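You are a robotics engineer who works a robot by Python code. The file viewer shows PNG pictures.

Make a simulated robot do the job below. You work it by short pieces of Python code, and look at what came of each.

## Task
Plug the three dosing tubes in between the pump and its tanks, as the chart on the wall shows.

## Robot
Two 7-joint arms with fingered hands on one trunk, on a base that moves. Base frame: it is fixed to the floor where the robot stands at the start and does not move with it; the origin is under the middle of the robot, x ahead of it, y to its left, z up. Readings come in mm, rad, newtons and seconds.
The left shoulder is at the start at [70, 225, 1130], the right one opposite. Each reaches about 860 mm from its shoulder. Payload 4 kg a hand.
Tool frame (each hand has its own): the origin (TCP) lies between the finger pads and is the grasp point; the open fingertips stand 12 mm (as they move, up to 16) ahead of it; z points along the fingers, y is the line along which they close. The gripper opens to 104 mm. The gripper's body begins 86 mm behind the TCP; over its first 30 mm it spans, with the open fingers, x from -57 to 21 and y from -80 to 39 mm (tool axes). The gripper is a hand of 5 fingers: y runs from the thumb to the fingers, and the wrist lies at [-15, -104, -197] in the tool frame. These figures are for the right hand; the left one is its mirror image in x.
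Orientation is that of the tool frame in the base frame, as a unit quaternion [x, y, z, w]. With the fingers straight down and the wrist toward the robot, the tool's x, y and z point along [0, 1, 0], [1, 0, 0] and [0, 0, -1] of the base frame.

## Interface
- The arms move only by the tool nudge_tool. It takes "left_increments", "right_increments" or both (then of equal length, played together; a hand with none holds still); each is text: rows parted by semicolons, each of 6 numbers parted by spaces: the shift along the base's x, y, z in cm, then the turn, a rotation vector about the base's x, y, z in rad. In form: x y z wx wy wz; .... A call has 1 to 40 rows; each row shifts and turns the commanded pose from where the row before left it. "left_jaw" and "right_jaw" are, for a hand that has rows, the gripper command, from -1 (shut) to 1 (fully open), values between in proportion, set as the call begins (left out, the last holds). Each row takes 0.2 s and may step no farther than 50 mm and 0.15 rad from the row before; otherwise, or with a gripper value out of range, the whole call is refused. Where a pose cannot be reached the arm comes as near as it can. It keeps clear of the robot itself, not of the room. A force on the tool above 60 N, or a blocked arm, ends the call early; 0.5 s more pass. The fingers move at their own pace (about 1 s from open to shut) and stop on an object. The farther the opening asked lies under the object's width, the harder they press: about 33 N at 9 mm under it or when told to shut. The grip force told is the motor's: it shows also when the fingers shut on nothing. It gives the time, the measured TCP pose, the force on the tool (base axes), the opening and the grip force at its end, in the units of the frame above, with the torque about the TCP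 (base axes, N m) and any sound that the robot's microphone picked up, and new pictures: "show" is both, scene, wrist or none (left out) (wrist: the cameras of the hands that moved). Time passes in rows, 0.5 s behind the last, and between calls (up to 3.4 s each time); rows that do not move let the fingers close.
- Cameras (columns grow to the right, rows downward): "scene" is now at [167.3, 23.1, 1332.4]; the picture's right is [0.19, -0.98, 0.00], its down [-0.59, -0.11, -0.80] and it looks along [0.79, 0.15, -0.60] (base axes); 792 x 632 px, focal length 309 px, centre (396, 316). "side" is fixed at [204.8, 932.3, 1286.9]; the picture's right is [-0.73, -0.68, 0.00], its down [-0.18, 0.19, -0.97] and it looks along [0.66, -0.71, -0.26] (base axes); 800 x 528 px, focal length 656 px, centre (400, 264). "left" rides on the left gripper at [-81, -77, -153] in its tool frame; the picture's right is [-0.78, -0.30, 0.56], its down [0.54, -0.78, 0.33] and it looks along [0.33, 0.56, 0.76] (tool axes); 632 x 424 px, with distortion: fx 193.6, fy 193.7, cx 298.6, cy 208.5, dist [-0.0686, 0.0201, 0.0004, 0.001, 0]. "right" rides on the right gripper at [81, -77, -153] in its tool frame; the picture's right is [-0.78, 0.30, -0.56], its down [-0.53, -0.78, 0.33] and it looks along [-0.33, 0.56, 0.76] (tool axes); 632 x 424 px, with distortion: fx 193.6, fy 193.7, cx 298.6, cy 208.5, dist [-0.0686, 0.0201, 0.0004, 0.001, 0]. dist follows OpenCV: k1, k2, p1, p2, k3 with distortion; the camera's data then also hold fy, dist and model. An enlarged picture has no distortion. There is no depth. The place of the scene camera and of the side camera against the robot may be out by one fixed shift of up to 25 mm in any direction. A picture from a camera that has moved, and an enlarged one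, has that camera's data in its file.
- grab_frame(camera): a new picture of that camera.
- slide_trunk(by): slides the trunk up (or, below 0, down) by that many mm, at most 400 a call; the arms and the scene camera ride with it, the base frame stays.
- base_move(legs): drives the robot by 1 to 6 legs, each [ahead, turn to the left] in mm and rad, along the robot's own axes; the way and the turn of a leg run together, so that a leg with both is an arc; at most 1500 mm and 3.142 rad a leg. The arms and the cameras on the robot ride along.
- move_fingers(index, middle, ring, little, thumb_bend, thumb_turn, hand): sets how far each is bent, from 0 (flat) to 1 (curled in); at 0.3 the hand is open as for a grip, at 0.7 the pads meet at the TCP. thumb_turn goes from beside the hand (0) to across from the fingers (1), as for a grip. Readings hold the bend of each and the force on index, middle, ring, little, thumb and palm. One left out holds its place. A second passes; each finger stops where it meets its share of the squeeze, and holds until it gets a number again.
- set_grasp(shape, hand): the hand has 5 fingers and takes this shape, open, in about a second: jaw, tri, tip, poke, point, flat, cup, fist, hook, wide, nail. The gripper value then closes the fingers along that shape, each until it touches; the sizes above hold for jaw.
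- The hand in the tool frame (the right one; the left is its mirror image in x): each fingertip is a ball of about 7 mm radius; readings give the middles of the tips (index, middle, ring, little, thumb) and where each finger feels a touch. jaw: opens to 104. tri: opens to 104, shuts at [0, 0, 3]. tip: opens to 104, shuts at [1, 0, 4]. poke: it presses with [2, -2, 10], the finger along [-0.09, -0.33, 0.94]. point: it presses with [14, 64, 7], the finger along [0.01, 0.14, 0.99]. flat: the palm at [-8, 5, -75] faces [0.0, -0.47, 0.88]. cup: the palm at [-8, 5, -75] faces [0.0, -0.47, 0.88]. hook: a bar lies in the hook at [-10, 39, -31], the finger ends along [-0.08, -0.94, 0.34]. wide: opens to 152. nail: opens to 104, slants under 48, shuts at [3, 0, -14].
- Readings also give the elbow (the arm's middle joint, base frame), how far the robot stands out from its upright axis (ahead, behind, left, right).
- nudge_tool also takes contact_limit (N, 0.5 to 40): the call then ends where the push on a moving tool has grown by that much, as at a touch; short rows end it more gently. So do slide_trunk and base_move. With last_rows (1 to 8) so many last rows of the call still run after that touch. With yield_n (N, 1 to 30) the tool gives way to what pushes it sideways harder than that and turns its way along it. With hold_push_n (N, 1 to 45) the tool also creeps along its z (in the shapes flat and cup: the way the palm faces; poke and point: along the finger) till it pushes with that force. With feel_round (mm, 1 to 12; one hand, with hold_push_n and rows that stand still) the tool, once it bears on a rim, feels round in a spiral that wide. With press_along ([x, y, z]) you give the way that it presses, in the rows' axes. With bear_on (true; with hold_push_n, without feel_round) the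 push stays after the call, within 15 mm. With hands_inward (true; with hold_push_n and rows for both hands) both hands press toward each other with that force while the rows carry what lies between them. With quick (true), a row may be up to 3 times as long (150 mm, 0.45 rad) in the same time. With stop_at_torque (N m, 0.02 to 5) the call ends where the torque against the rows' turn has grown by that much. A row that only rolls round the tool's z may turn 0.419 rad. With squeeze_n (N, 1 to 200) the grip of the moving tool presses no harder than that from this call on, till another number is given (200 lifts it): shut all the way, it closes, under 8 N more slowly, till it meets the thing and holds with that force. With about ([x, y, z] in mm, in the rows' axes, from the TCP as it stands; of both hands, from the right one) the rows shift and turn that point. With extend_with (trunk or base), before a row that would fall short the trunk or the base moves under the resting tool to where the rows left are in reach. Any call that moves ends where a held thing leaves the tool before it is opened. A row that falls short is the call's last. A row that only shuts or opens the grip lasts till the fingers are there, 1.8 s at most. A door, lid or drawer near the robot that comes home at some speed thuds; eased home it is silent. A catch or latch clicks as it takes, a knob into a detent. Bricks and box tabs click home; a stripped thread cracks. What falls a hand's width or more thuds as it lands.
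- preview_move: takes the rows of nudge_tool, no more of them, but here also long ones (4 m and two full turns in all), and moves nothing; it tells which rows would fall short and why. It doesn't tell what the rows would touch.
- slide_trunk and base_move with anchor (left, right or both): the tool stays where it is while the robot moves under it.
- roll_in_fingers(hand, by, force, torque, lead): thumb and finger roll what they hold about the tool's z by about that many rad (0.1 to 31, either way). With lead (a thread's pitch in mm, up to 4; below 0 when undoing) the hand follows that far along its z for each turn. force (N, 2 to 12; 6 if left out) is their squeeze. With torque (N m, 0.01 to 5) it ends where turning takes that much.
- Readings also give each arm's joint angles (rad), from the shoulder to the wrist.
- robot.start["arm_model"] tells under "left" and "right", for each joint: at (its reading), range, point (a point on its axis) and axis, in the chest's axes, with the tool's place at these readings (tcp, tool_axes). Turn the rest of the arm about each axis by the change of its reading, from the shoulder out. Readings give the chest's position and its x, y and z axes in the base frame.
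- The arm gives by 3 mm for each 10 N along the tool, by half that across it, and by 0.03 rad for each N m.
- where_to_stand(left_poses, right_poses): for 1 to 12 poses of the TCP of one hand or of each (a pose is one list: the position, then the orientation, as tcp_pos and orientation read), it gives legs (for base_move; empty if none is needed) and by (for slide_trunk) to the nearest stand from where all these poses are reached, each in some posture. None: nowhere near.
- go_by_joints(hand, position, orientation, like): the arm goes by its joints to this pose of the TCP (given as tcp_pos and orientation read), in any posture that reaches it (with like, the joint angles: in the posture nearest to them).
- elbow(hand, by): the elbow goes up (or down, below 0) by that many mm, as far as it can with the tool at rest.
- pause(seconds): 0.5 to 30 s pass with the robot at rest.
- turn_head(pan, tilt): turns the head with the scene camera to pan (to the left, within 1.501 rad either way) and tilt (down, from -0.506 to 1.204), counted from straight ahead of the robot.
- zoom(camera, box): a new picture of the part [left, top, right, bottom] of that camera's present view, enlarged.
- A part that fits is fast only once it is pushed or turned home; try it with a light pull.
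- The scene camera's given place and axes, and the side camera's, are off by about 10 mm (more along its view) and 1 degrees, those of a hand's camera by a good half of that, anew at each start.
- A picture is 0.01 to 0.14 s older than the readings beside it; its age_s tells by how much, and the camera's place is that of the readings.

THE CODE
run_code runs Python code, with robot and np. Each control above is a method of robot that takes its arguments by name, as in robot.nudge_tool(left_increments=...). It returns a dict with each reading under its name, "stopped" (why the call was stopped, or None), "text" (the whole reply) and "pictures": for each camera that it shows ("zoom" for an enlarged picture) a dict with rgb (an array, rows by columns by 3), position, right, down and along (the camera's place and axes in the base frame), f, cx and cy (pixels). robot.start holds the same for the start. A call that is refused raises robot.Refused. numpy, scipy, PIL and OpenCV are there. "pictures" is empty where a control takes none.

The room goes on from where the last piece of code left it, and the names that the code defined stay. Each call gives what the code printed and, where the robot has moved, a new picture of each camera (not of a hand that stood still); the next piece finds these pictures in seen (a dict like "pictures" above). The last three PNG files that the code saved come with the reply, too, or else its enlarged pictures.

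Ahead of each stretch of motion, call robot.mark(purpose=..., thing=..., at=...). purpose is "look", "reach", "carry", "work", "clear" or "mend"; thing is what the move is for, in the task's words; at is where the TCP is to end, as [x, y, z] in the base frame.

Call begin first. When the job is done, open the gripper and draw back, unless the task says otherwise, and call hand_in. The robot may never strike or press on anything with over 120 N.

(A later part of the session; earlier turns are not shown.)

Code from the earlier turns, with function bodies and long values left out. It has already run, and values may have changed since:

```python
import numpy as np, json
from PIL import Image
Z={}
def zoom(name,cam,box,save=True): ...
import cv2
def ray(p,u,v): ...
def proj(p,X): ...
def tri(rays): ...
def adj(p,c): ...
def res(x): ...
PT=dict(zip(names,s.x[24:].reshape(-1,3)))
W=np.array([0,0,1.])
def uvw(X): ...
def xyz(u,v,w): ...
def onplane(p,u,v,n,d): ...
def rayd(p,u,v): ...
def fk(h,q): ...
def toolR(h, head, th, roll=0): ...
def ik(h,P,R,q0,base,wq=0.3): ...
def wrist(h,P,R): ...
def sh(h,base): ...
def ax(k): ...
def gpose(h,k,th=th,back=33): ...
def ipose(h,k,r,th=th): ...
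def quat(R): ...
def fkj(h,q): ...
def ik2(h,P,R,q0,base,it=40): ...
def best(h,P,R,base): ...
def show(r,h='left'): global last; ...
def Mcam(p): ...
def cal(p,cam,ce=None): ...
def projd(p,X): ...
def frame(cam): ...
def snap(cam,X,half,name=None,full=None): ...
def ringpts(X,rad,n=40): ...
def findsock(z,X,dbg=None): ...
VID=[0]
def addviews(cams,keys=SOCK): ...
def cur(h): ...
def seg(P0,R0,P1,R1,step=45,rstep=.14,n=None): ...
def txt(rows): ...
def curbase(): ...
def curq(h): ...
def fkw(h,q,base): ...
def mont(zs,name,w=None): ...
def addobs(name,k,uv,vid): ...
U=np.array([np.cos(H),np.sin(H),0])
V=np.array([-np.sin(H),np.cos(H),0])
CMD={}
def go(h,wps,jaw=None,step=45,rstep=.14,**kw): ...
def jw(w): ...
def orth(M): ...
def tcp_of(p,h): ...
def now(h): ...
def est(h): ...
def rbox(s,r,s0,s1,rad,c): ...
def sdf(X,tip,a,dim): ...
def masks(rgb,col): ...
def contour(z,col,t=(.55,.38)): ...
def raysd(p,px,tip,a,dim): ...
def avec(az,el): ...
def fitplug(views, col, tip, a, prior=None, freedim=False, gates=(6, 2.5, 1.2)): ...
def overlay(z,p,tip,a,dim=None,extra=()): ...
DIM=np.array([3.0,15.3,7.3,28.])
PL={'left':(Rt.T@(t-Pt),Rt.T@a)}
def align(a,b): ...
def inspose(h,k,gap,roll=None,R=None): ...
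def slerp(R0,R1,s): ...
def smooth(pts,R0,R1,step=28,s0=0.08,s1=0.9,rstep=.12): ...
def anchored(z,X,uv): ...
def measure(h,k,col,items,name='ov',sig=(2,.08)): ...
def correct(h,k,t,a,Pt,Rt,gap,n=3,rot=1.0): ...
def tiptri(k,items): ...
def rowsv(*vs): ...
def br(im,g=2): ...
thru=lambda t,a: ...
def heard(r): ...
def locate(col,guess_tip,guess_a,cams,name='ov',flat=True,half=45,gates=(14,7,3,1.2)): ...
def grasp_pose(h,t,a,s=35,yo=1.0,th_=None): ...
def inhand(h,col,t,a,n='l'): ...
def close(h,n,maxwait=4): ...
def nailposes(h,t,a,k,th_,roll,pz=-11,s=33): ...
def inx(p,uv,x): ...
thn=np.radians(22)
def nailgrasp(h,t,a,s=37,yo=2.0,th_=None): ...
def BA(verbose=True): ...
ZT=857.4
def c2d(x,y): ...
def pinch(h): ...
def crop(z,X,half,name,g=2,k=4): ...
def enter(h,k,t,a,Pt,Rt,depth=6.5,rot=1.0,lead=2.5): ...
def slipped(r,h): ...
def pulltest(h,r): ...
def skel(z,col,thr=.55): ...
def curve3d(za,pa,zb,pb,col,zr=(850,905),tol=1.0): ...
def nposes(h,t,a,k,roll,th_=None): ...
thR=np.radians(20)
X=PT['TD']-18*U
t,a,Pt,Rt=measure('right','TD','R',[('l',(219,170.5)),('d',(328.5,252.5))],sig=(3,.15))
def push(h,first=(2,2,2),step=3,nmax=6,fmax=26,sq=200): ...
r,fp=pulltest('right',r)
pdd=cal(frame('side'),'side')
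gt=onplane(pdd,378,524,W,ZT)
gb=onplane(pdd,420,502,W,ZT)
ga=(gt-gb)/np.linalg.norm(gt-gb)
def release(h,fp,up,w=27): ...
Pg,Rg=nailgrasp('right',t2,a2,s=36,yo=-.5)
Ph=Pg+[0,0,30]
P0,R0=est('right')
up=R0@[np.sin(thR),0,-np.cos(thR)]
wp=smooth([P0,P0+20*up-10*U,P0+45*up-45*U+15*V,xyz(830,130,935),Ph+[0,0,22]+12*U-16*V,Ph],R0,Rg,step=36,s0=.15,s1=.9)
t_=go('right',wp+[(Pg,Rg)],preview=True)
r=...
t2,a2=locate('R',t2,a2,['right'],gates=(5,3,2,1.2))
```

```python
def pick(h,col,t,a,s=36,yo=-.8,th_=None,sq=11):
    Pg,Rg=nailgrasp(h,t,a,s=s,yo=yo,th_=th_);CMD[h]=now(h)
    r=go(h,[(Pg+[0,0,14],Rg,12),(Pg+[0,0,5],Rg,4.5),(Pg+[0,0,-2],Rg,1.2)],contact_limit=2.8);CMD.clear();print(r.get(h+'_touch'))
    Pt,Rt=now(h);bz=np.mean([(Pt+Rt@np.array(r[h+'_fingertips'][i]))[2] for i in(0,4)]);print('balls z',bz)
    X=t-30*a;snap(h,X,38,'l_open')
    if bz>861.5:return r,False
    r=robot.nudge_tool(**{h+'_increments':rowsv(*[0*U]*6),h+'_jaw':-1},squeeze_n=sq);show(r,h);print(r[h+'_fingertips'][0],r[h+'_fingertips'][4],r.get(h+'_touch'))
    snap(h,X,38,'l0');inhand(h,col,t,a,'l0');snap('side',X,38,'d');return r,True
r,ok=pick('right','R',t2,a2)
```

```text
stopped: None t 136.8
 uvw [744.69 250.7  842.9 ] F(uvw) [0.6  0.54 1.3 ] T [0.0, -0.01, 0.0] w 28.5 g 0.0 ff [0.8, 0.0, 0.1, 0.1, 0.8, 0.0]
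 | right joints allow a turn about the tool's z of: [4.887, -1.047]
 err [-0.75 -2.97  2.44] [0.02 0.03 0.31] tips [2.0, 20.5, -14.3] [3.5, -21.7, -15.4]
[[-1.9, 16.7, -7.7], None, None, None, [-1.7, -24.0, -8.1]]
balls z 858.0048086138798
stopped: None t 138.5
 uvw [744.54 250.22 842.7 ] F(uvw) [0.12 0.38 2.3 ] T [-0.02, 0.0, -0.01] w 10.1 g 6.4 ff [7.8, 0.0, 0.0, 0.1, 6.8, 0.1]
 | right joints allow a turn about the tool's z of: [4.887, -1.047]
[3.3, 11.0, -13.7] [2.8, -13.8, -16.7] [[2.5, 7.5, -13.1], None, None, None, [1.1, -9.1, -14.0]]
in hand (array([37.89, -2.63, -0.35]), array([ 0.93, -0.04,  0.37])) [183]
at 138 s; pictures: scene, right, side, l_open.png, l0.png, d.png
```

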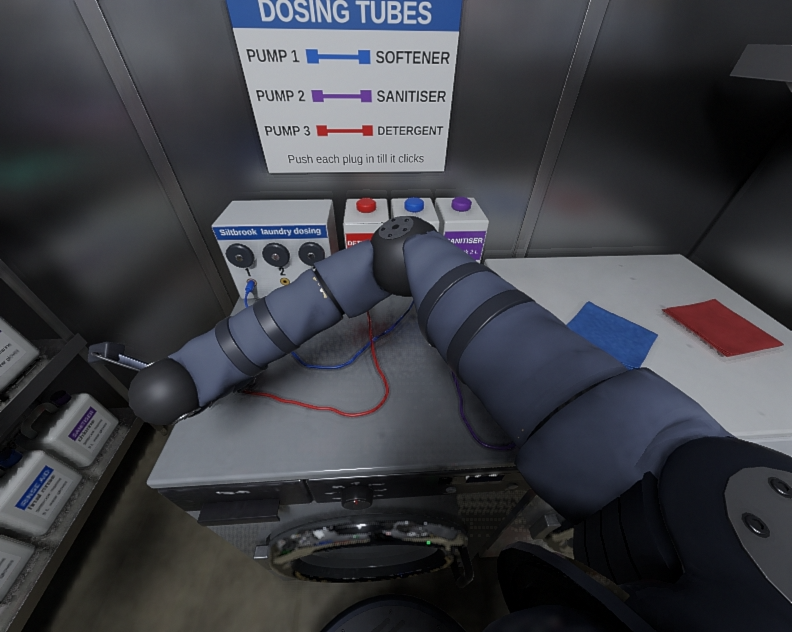

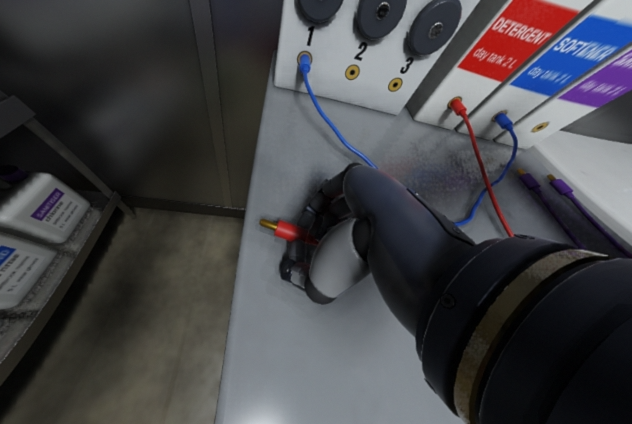

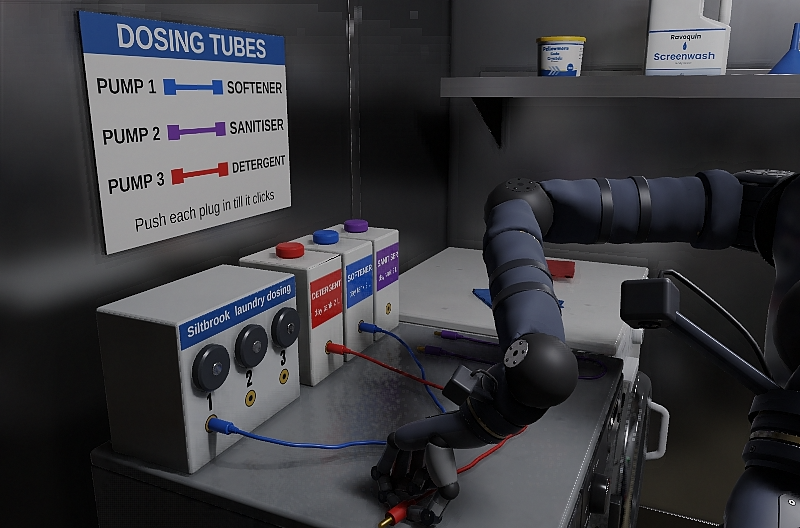

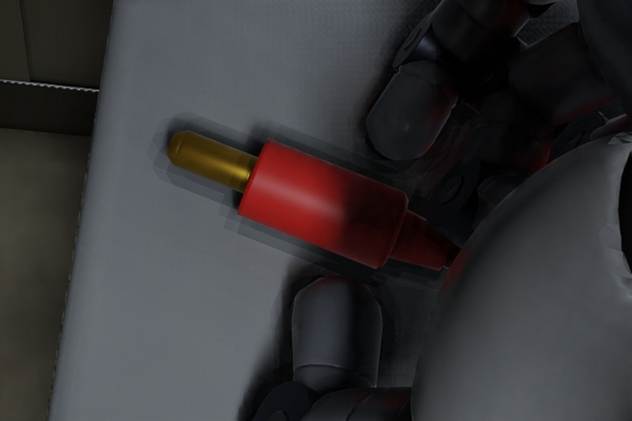

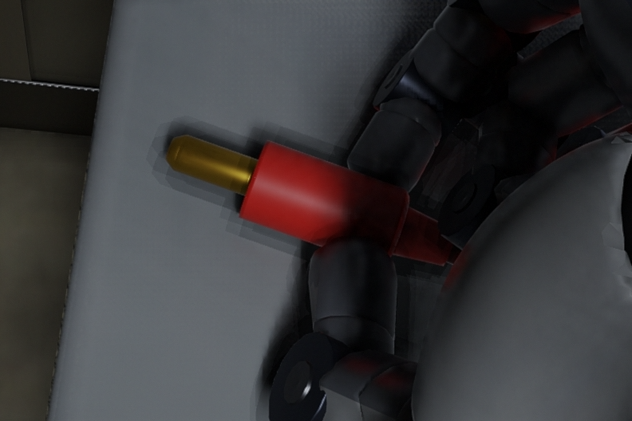

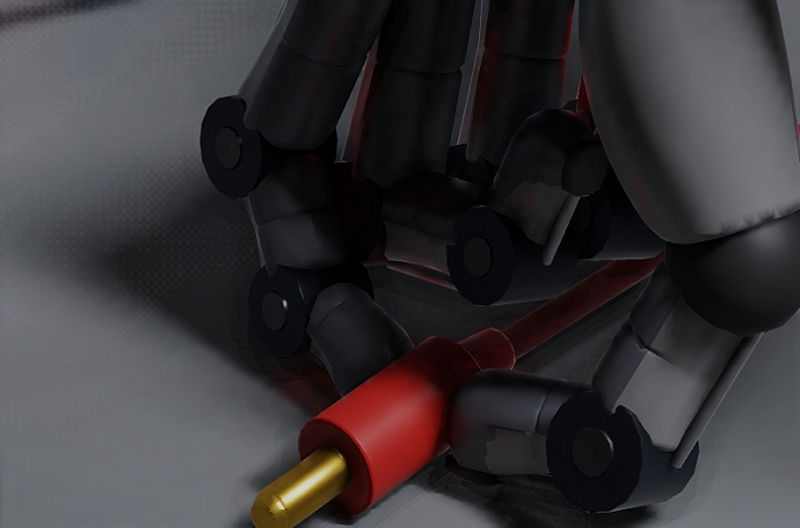

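```python
th=thn
P0,R0=est('right');P0=P0-[0,0,1.2];P1_,R1_=inspose('right','P3',37,roll=27);print(uvw(P0),uvw(P1_))
wp=smooth([P0,P0+xyz(2,-3,22),xyz(810,205,905),xyz(880,135,902),P1_],R0,R1_,step=22,s0=.1,s1=.95,rstep=.1)
CMD['right']=(P0,R0)
t_=go('right',wp+[(P1_+60*U,R1_)],preview=True)
if 'short' not in t_:
    robot.mark(purpose='carry',thing='red dosing tube plug to pump 3',at=P1_.tolist())
    r=go('right',wp+[(P1_,R1_)]);print(r.get('right_touch'),r['right_joint angles'])
CMD.clear()
X=PT['P3']-35*U
snap('right',X,45,'l');snap('scene',X,45,'s');snap('side',X,40,'d');print(proj(cal(Z['d'],'side'),PT['P3']),proj(cal(Z['l'],'right'),PT['P3']))
```

```text
[745.36 249.95 841.66] [926.45 104.82 886.83]
23 rows every row is in reach
right fingertips at the last pose, as now bent (base frame): [[908.0, 386.0, 895.0], [886.0, 378.0, 931.0], [867.0, 375.0, 934.0], [856.0, 372.0, 936.0], [902.0, 407.0, 908.0]]
stopped: None t 143.2
 uvw [926.54 104.52 886.8 ] F(uvw) [-0.63 -0.01 -0.1 ] T [-0.02, 0.0, -0.01] w 10.6 g 4.9 ff [3.5, 0.1, 0.1, 0.0, 3.4, 0.0]
 | right joints allow a turn about the tool's z of: [3.142, -1.745]
 err [ 0.09 -0.3  -0.03] [ 0.18  0.08 -0.23] tips [3.3, 11.0, -13.7] [2.7, -15.1, -14.8]
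[[2.9, 6.0, -13.8], None, None, None, [3.4, -9.0, -15.1]] [1.52, 0.471, -1.602, 1.29, -1.92, 1.641, -0.021]
[254.35 232.93] [168.64 153.39]
at 143 s; pictures: scene, right, side, l.png, s.png, d.png
```

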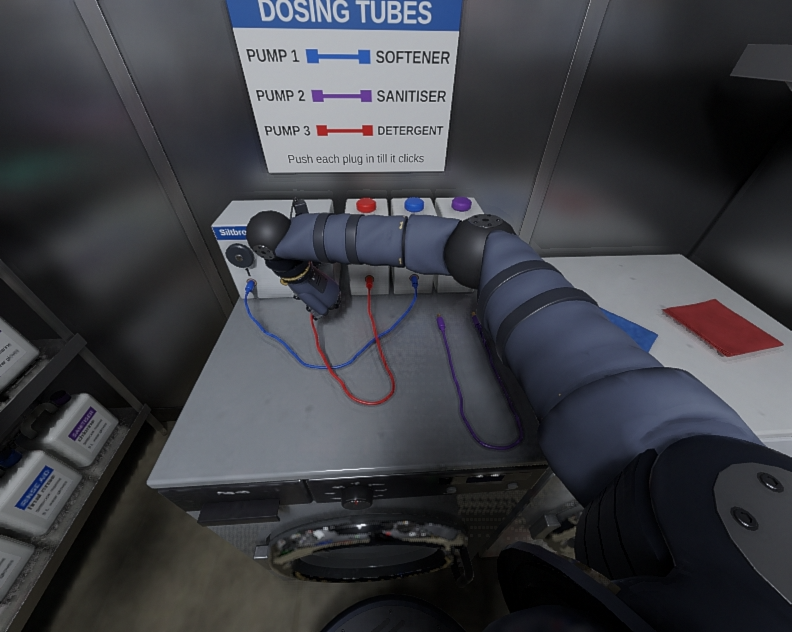

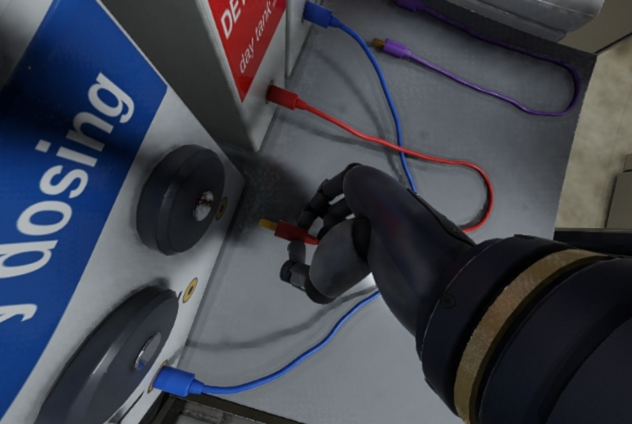

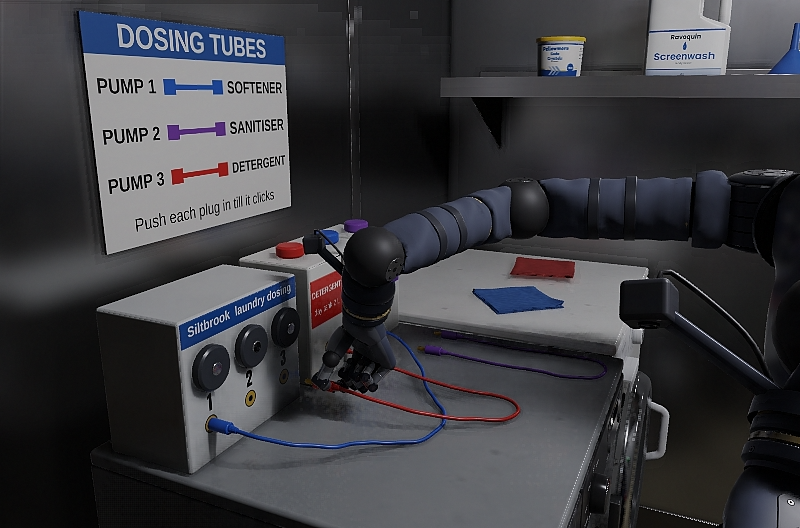

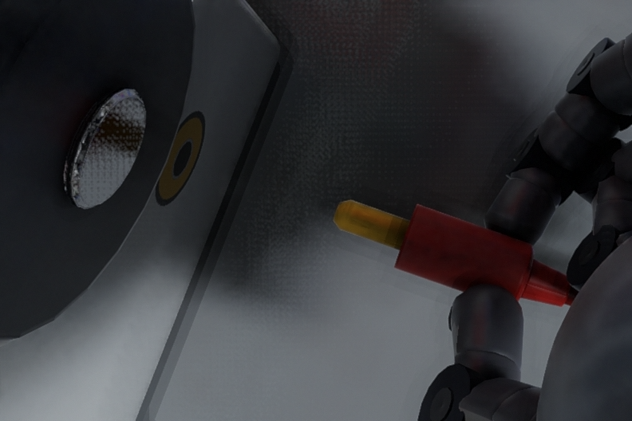

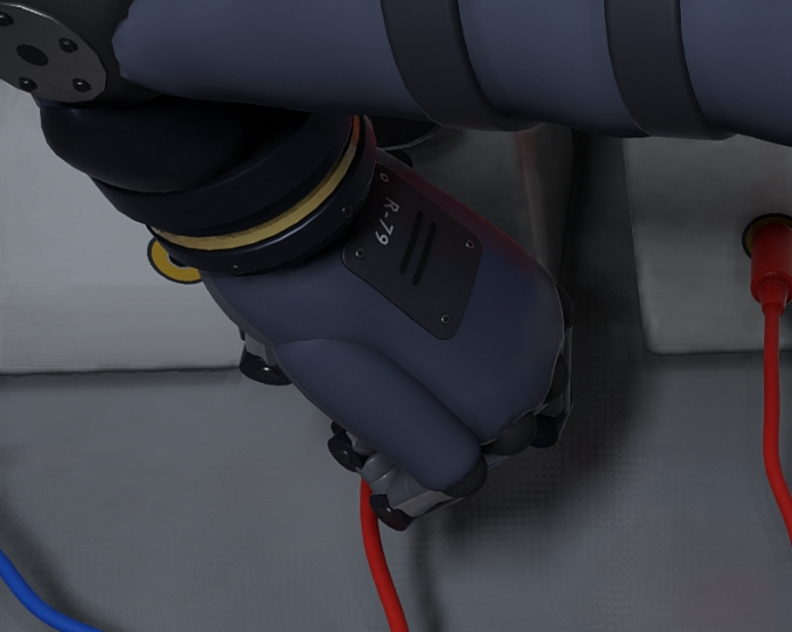

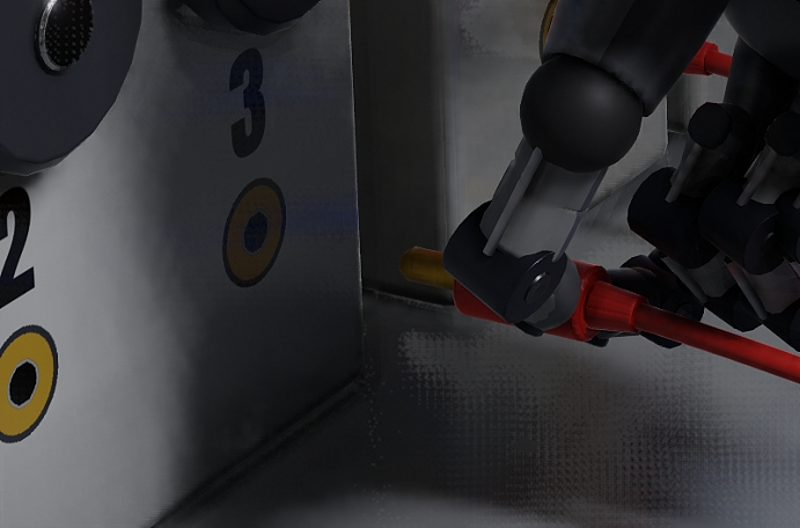

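```python
VID[0]+=1;addobs('l','P3',(181,159),VID[0]);addviews(['right'],['P2']);BA()
t,a,Pt,Rt=measure('right','P3','R',[('l',(181,159)),('d',(254,232.5))],sig=(3,.15))
Image.fromarray(br(np.array(Image.open('ov.png')),2)).save('ov.png')
p=anchored(Z['l'],PT['P3'],(181,159))[0];hub=xyz(uvw(PT['P3'])[0]-15,uvw(PT['P3'])[1],PT['P3'][2]+74.1);print('hub pred',proj(p,hub))
```

```text
right P2 [2.6 0.9] a0.91
cost 37.179977603526766 n 138
scene [21.37  5.51 -1.88] [-0.54  0.51 -0.32]
side [ 4.17 -3.23 24.82] [ 0.51 -0.16  0.14]
right [ 4.76  4.39 -0.64] [-0.18 -0.28  0.06]
left [-5.16 -0.48  1.63] [0.2  0.69 0.05]
{'P1': [998.2, 250.1, 900.3], 'P2': [998.1, 175.2, 900.3], 'P3': [997.9, 100.1, 900.2], 'TD': [997.8, -20.2, 900.3], 'TS': [997.6, -125.1, 900.3], 'TN': [997.4, -230.1, 900.3]}
l socket [181 159] shift [ 1.18 -0.1   0.38]
d socket [254.  232.5] shift [-0.09 -0.02 -0.08]
pts [151, 116] tip-socket uvw [-35.87  -0.48   0.27] yaw,pitch deg [0.47 0.98] in tool [40.39 -4.36 -0.82] [ 0.93 -0.06  0.36]
hub pred [107.35 148.94]
at 143 s; pictures: ov.png
```

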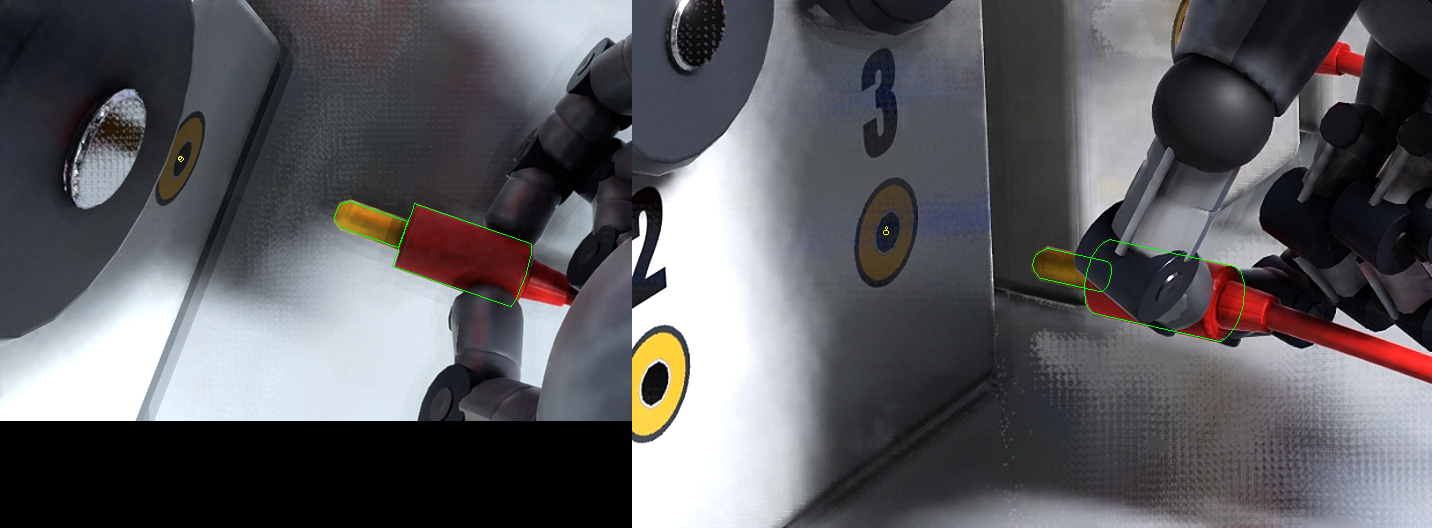

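```python
robot.mark(purpose='work',thing='red dosing tube plug into pump 3',at=(Pt+51*U).tolist())
HUB={'P3':onplane(p,109,150,U,hub@U)};print(uvw(HUB['P3']-PT['P3']))
r=correct('right','P3',t,a,Pt,Rt,5.5,n=4,rot=.7)
X=PT['P3']-16*U
snap('right',X,36,'l');snap('side',X,32,'d');mont([br(Z['l']['rgb'],2),br(Z['d']['rgb'],2)],'m');print(proj(cal(Z['l'],'right'),HUB['P3']),proj(cal(Z['d'],'side'),PT['P3']))
```

```text
[-15.     0.08  73.52]
stopped: None t 144.4
 uvw [957.03 107.52 887.6 ] F(uvw) [ 0.57 -0.18  0.5 ] T [-0.03, 0.01, -0.01] w 10.6 g 5.3 ff [3.5, 0.0, 0.1, 0.2, 3.4, 0.1]
 | right joints allow a turn about the tool's z of: [3.142, -1.745]
[280.87 207.41] [334.26 250.25]
at 144 s; pictures: scene, right, side, l.png, d.png, m.png
```

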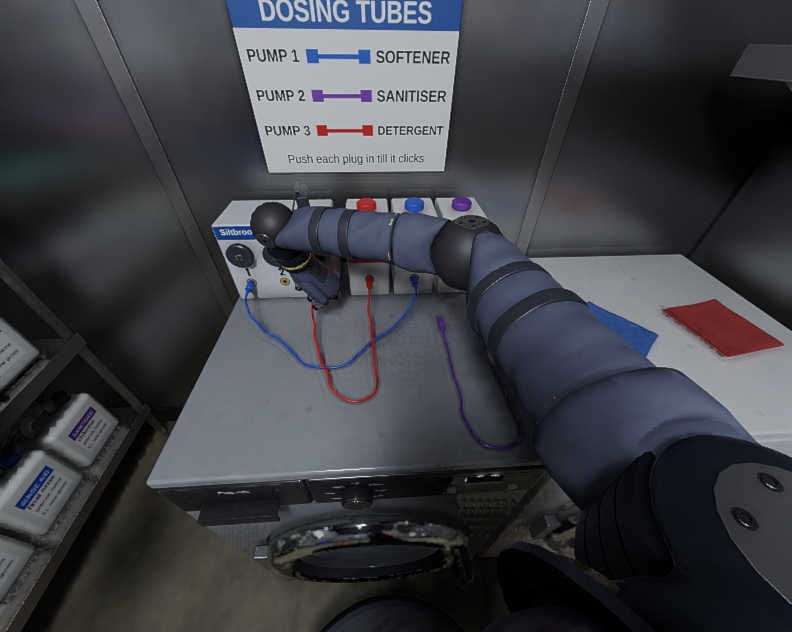

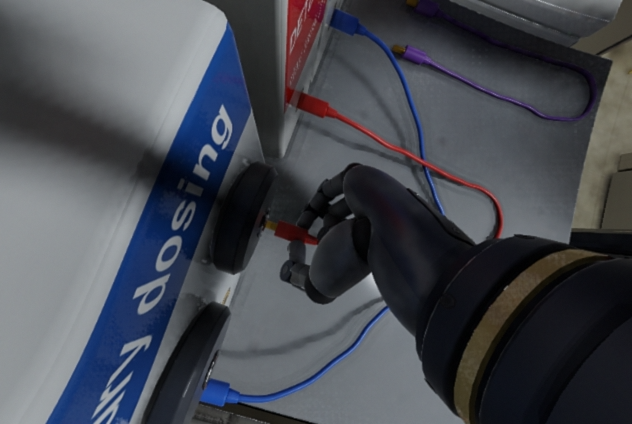

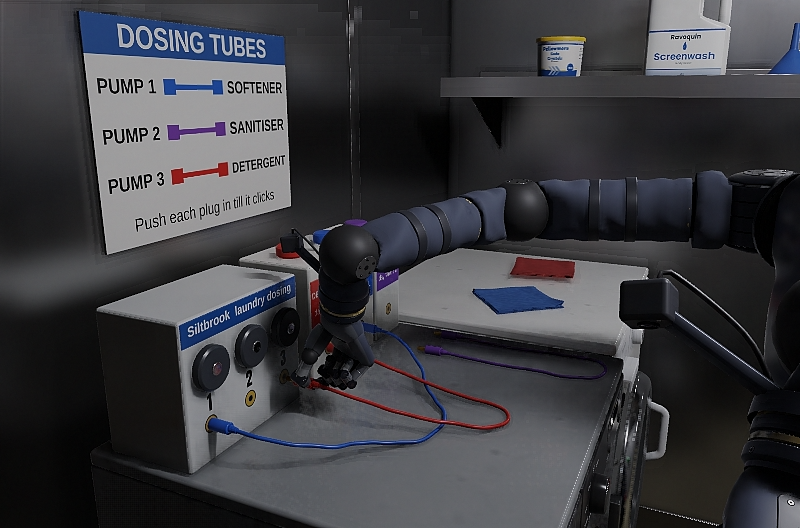

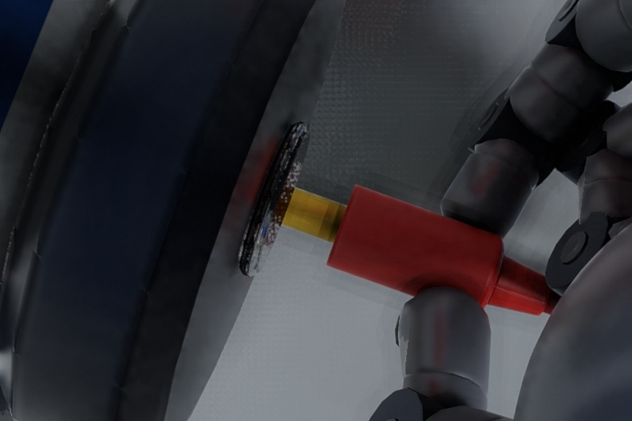

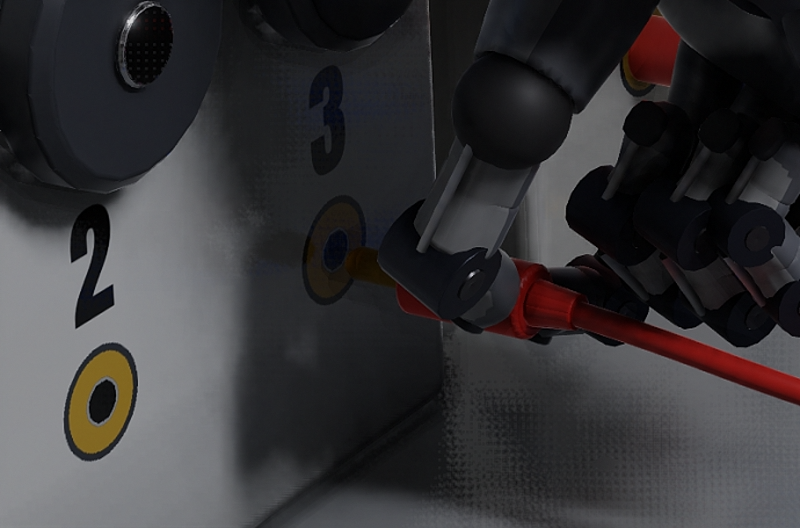

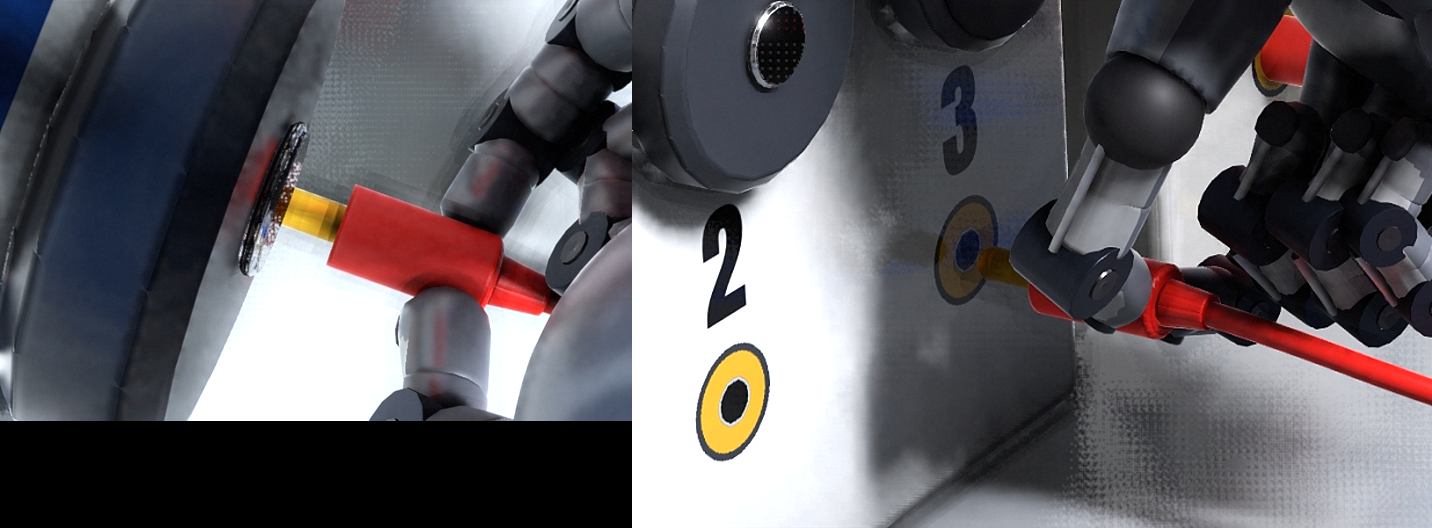

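```python
def measure2(h,k,col,hubuv,duv,man=None,sig=(3,.15)):
    pl_,e=anchored(Z['l'],HUB[k],hubuv);pd_=anchored(Z['d'],PT[k],duv)[0];print('shift',uvw(e))
    Pt,Rt=now(h);t0=Pt+Rt@PL[h][0];a0=Rt@PL[h][1];vw=[(Z['l'],pl_),(Z['d'],pd_)]
    t,a,_,n=fitplug(vw,col,t0,a0,prior=lambda t,a:np.r_[(t-30*a-t0+30*a0)/sig[0]*.5,(a-a0)/sig[1]*.5,[] if man is None else raysd(pd_,np.array(man,float),t,a,DIM+[.15,0,0,0])[0]/.15])
    print('pts',n,'tip-socket uvw',uvw(t-PT[k]),'yaw,pitch deg',np.degrees([np.arcsin(a@V),np.arcsin(a[2])]),'in tool',Rt.T@(t-Pt),Rt.T@a)
    ims=[br(overlay(z,p,t,a,extra=[(PT[k],.5),(t+a*((PT[k]-t)@U),.25)]),2.5) for z,p in vw]
    c=proj(pd_,PT[k]).astype(int);mont([ims[0],cv2.resize(ims[1][c[1]-75:c[1]+100,c[0]-50:c[0]+230],None,fx=3,fy=3,interpolation=cv2.INTER_CUBIC)],'ov');return t,a,Pt,Rt
t,a,Pt,Rt=measure2('right','P3','R',(279,200),(334.3,250.2))
```

```text
shift [-0.43  0.64 -0.02]
pts [185, 111] tip-socket uvw [-5.36  1.88 -0.58] yaw,pitch deg [-0.02  0.76] in tool [38.02 -4.43 -0.61] [ 0.93 -0.06  0.35]
at 144 s; pictures: ov.png
```

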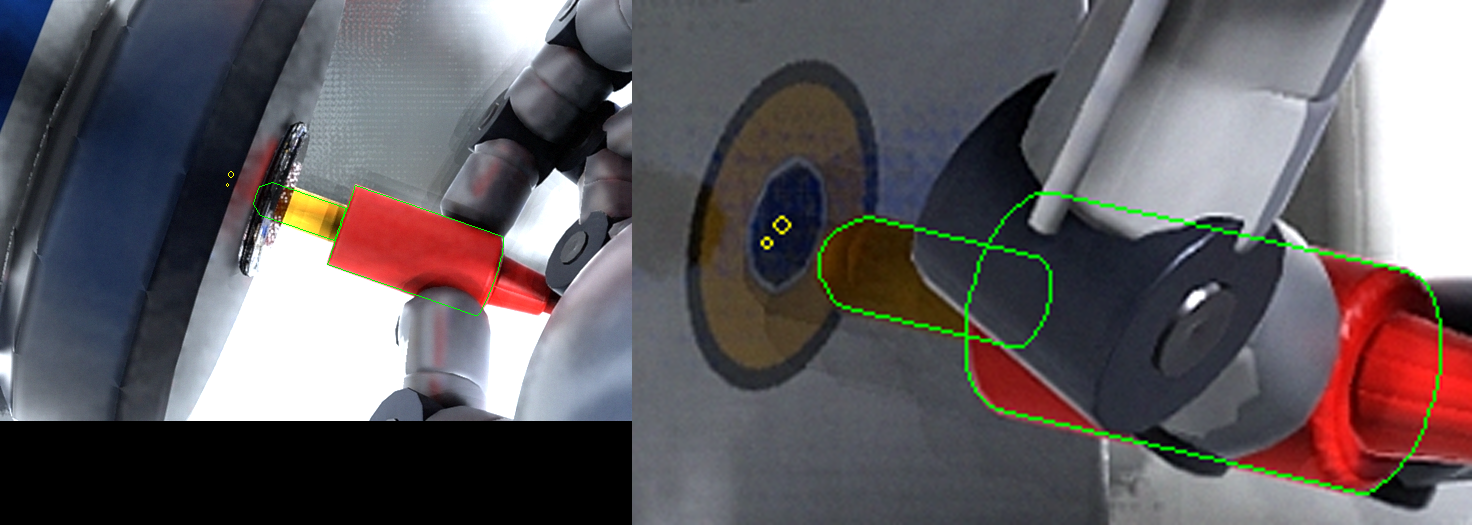

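```python
r=enter('right','P3',t,a,Pt,Rt,depth=7,rot=.5)
if -uvw(np.array(r['right_mean force']))[0]<5.5 and not slipped(r,'right'):
    r=push('right',first=(1.5,1.5,2,2,2),sq=26)
snap('right',X,36,'l');snap('side',X,32,'d');mont([br(Z['l']['rgb'],1.8),br(Z['d']['rgb'],1.8)],'m')
```

```text
stopped: None t 146.9
 uvw [967.43 104.28 888.9 ] F(uvw) [-2.47  0.16 -1.1 ] T [-0.03, -0.03, -0.01] w 8.4 g 11.3 ff [9.6, 0.1, 0.0, 0.0, 9.0, 0.0]
 | right joints allow a turn about the tool's z of: [3.142, -1.745]
[[4.1, 6.1, -13.6], None, None, None, [3.2, -9.1, -14.9]] mean F [-2.65 -0.56 -0.37]
stopped: None t 148.4
 uvw [973.43 104.97 888.7 ] F(uvw) [-10.46  -0.83  -2.1 ] T [0.04, -0.12, -0.12] w 6.8 g 26.1 ff [25.3, 0.0, 0.0, 0.1, 22.7, 0.0]
 | right joints allow a turn about the tool's z of: [3.316, -1.745]
[[4.5, 5.8, -13.9], None, None, None, [1.2, -7.2, -14.7]]
stopped: None t 149.0
 uvw [975.61 105.21 888.4 ] F(uvw) [-10.79  -2.2   -2.5 ] T [0.02, -0.11, -0.13] w 6.8 g 26.2 ff [25.8, 0.0, 0.0, 0.0, 22.7, 0.0]
 | right joints allow a turn about the tool's z of: [3.316, -1.745]
[[4.2, 6.2, -13.2], None, None, None, [2.0, -7.8, -14.7]]
stopped: None t 149.7
 uvw [979.28 105.19 887.2 ] F(uvw) [-10.52  -1.34  -1.4 ] T [0.05, -0.15, -0.1] w 6.7 g 26.2 ff [25.9, 0.0, 0.0, 0.0, 23.2, 0.0]
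 | right joints allow a turn about the tool's z of: [3.316, -1.745]
 | heard: snap
[[3.8, 6.7, -13.8], None, None, None, [2.2, -7.5, -16.1]]
at 150 s; pictures: scene, right, side, l.png, d.png, m.png
```

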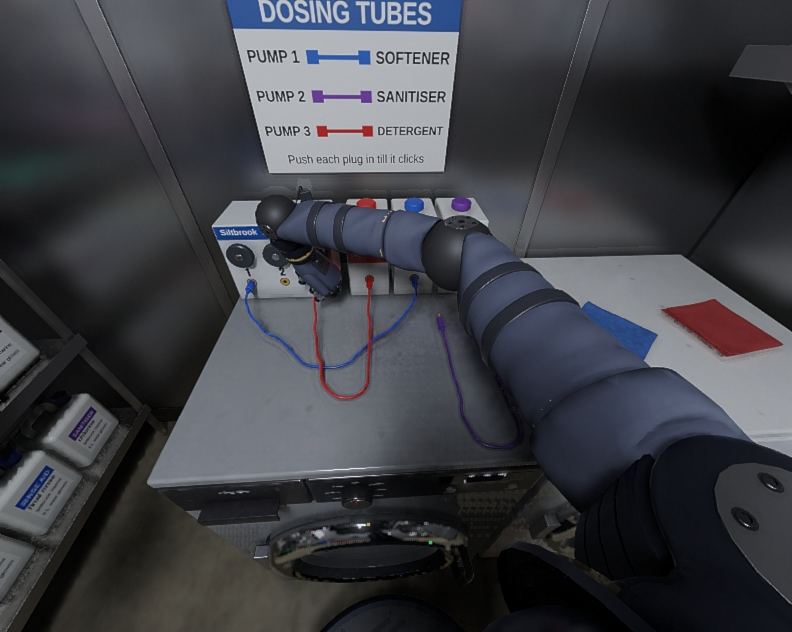

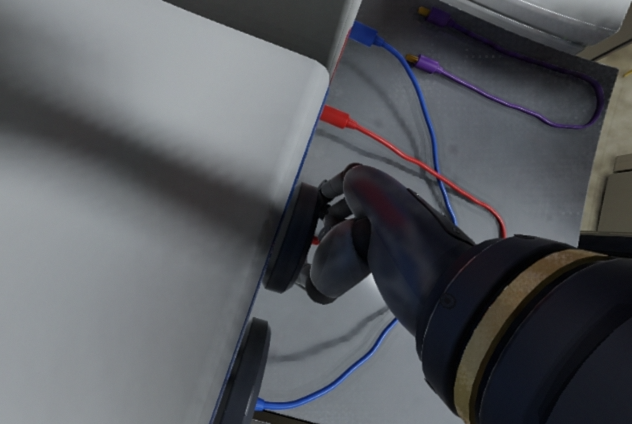

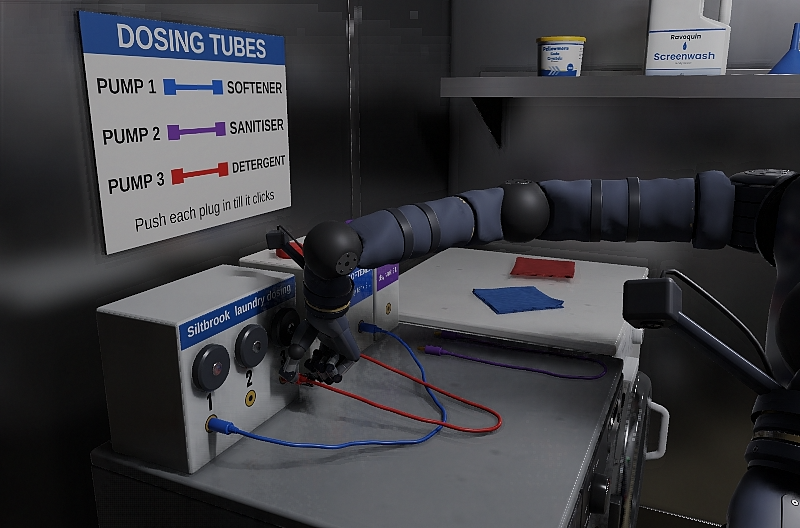

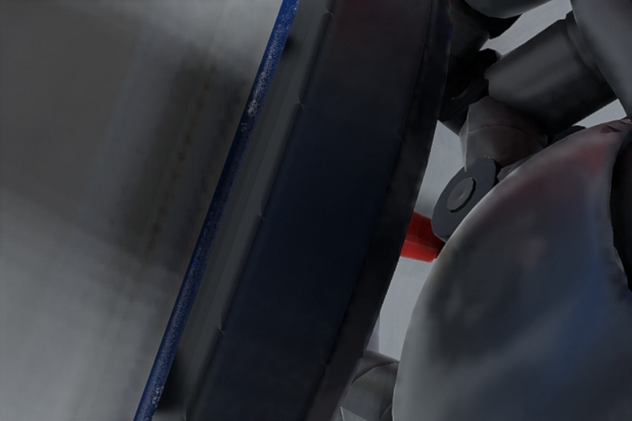

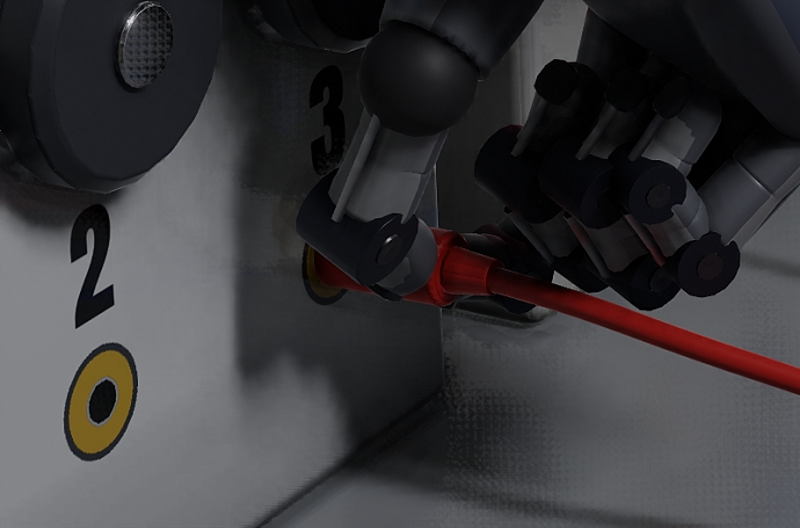

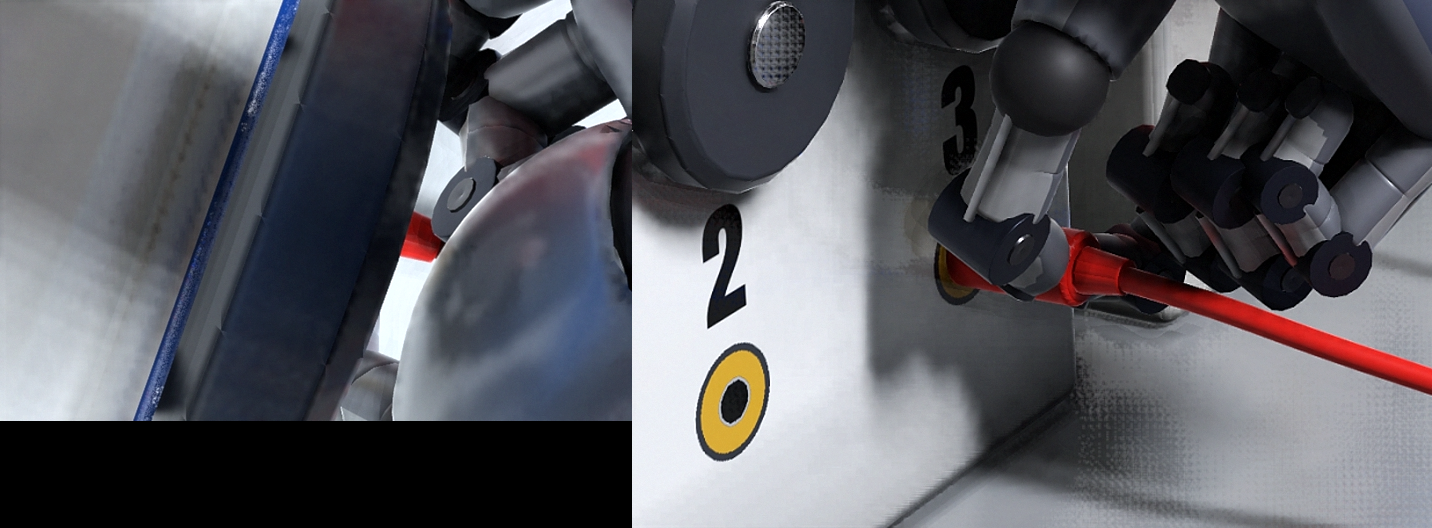

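```python
r,fp=pulltest('right',r)
zS=snap('scene',PT['P3']-60*U-25*V+20*W,60,'hs');zD=snap('side',PT['P3']-50*U+30*W,70,'hd');zF=frame('right');HP=now('right')
tV2,aV2=locate('V',PT['V2t'],ax('V2'),['side','right'],gates=(5,3,1.5))
tV1,aV1=locate('V',PT['V1t'],ax('V1'),['side','right','scene'],name='ov1',gates=(5,3,1.5))
assert fp>2.5
Pg,Rg=nailgrasp('right',tV2,aV2,s=36,yo=-.8);Ph=Pg+[0,0,30]
P0,R0=est('right');up=R0@[np.sin(thn),0,-np.cos(thn)]
wp=smooth([P0,P0+16*up-14*U,P0+42*up-55*U-10*V,xyz(890,-60,945),Ph+[0,0,30]+25*V,Ph],R0,Rg,step=38,s0=.15,s1=.9)
_,(Pi,Ri)=nposes('right',tV2,aV2,'TN',22)
CMD['right']=(P0,R0);t_=go('right',wp+[(Pg,Rg),(Pg+[0,0,30],Rg),(Pi-40*U,Ri),(Pi,Ri)],preview=True);CMD.clear()
Image.fromarray(br(zS['rgb'],1.8)).save('hs.png')
```

```text
stopped: None t 151.0
 uvw [976.97 105.2  887.  ] F(uvw) [ 5.21  0.53 -0.5 ] T [-0.09, 0.0, 0.07] w 6.4 g 26.1 ff [23.9, 0.1, 0.0, 0.1, 24.9, 0.0]
 | right joints allow a turn about the tool's z of: [3.316, -1.745]
pull [3.54 0.95 0.24]
[74, 162] tip [ 914.52 -258.67  857.13] heading rel U 0.5410191937720504 pitch -0.7727162809771835
[134, 105, 58] tip [ 913.27 -173.53  857.42] heading rel U 4.359743487799766 pitch -0.3009689112202824
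22 rows every row is in reach
right fingertips at the last pose, as now bent (base frame): [[1007.0, 74.0, 898.0], [982.0, 62.0, 936.0], [963.0, 58.0, 937.0], [951.0, 55.0, 938.0], [1001.0, 94.0, 907.0]]
at 151 s; pictures: scene, side, hd.png, ov.png, hs.png
```

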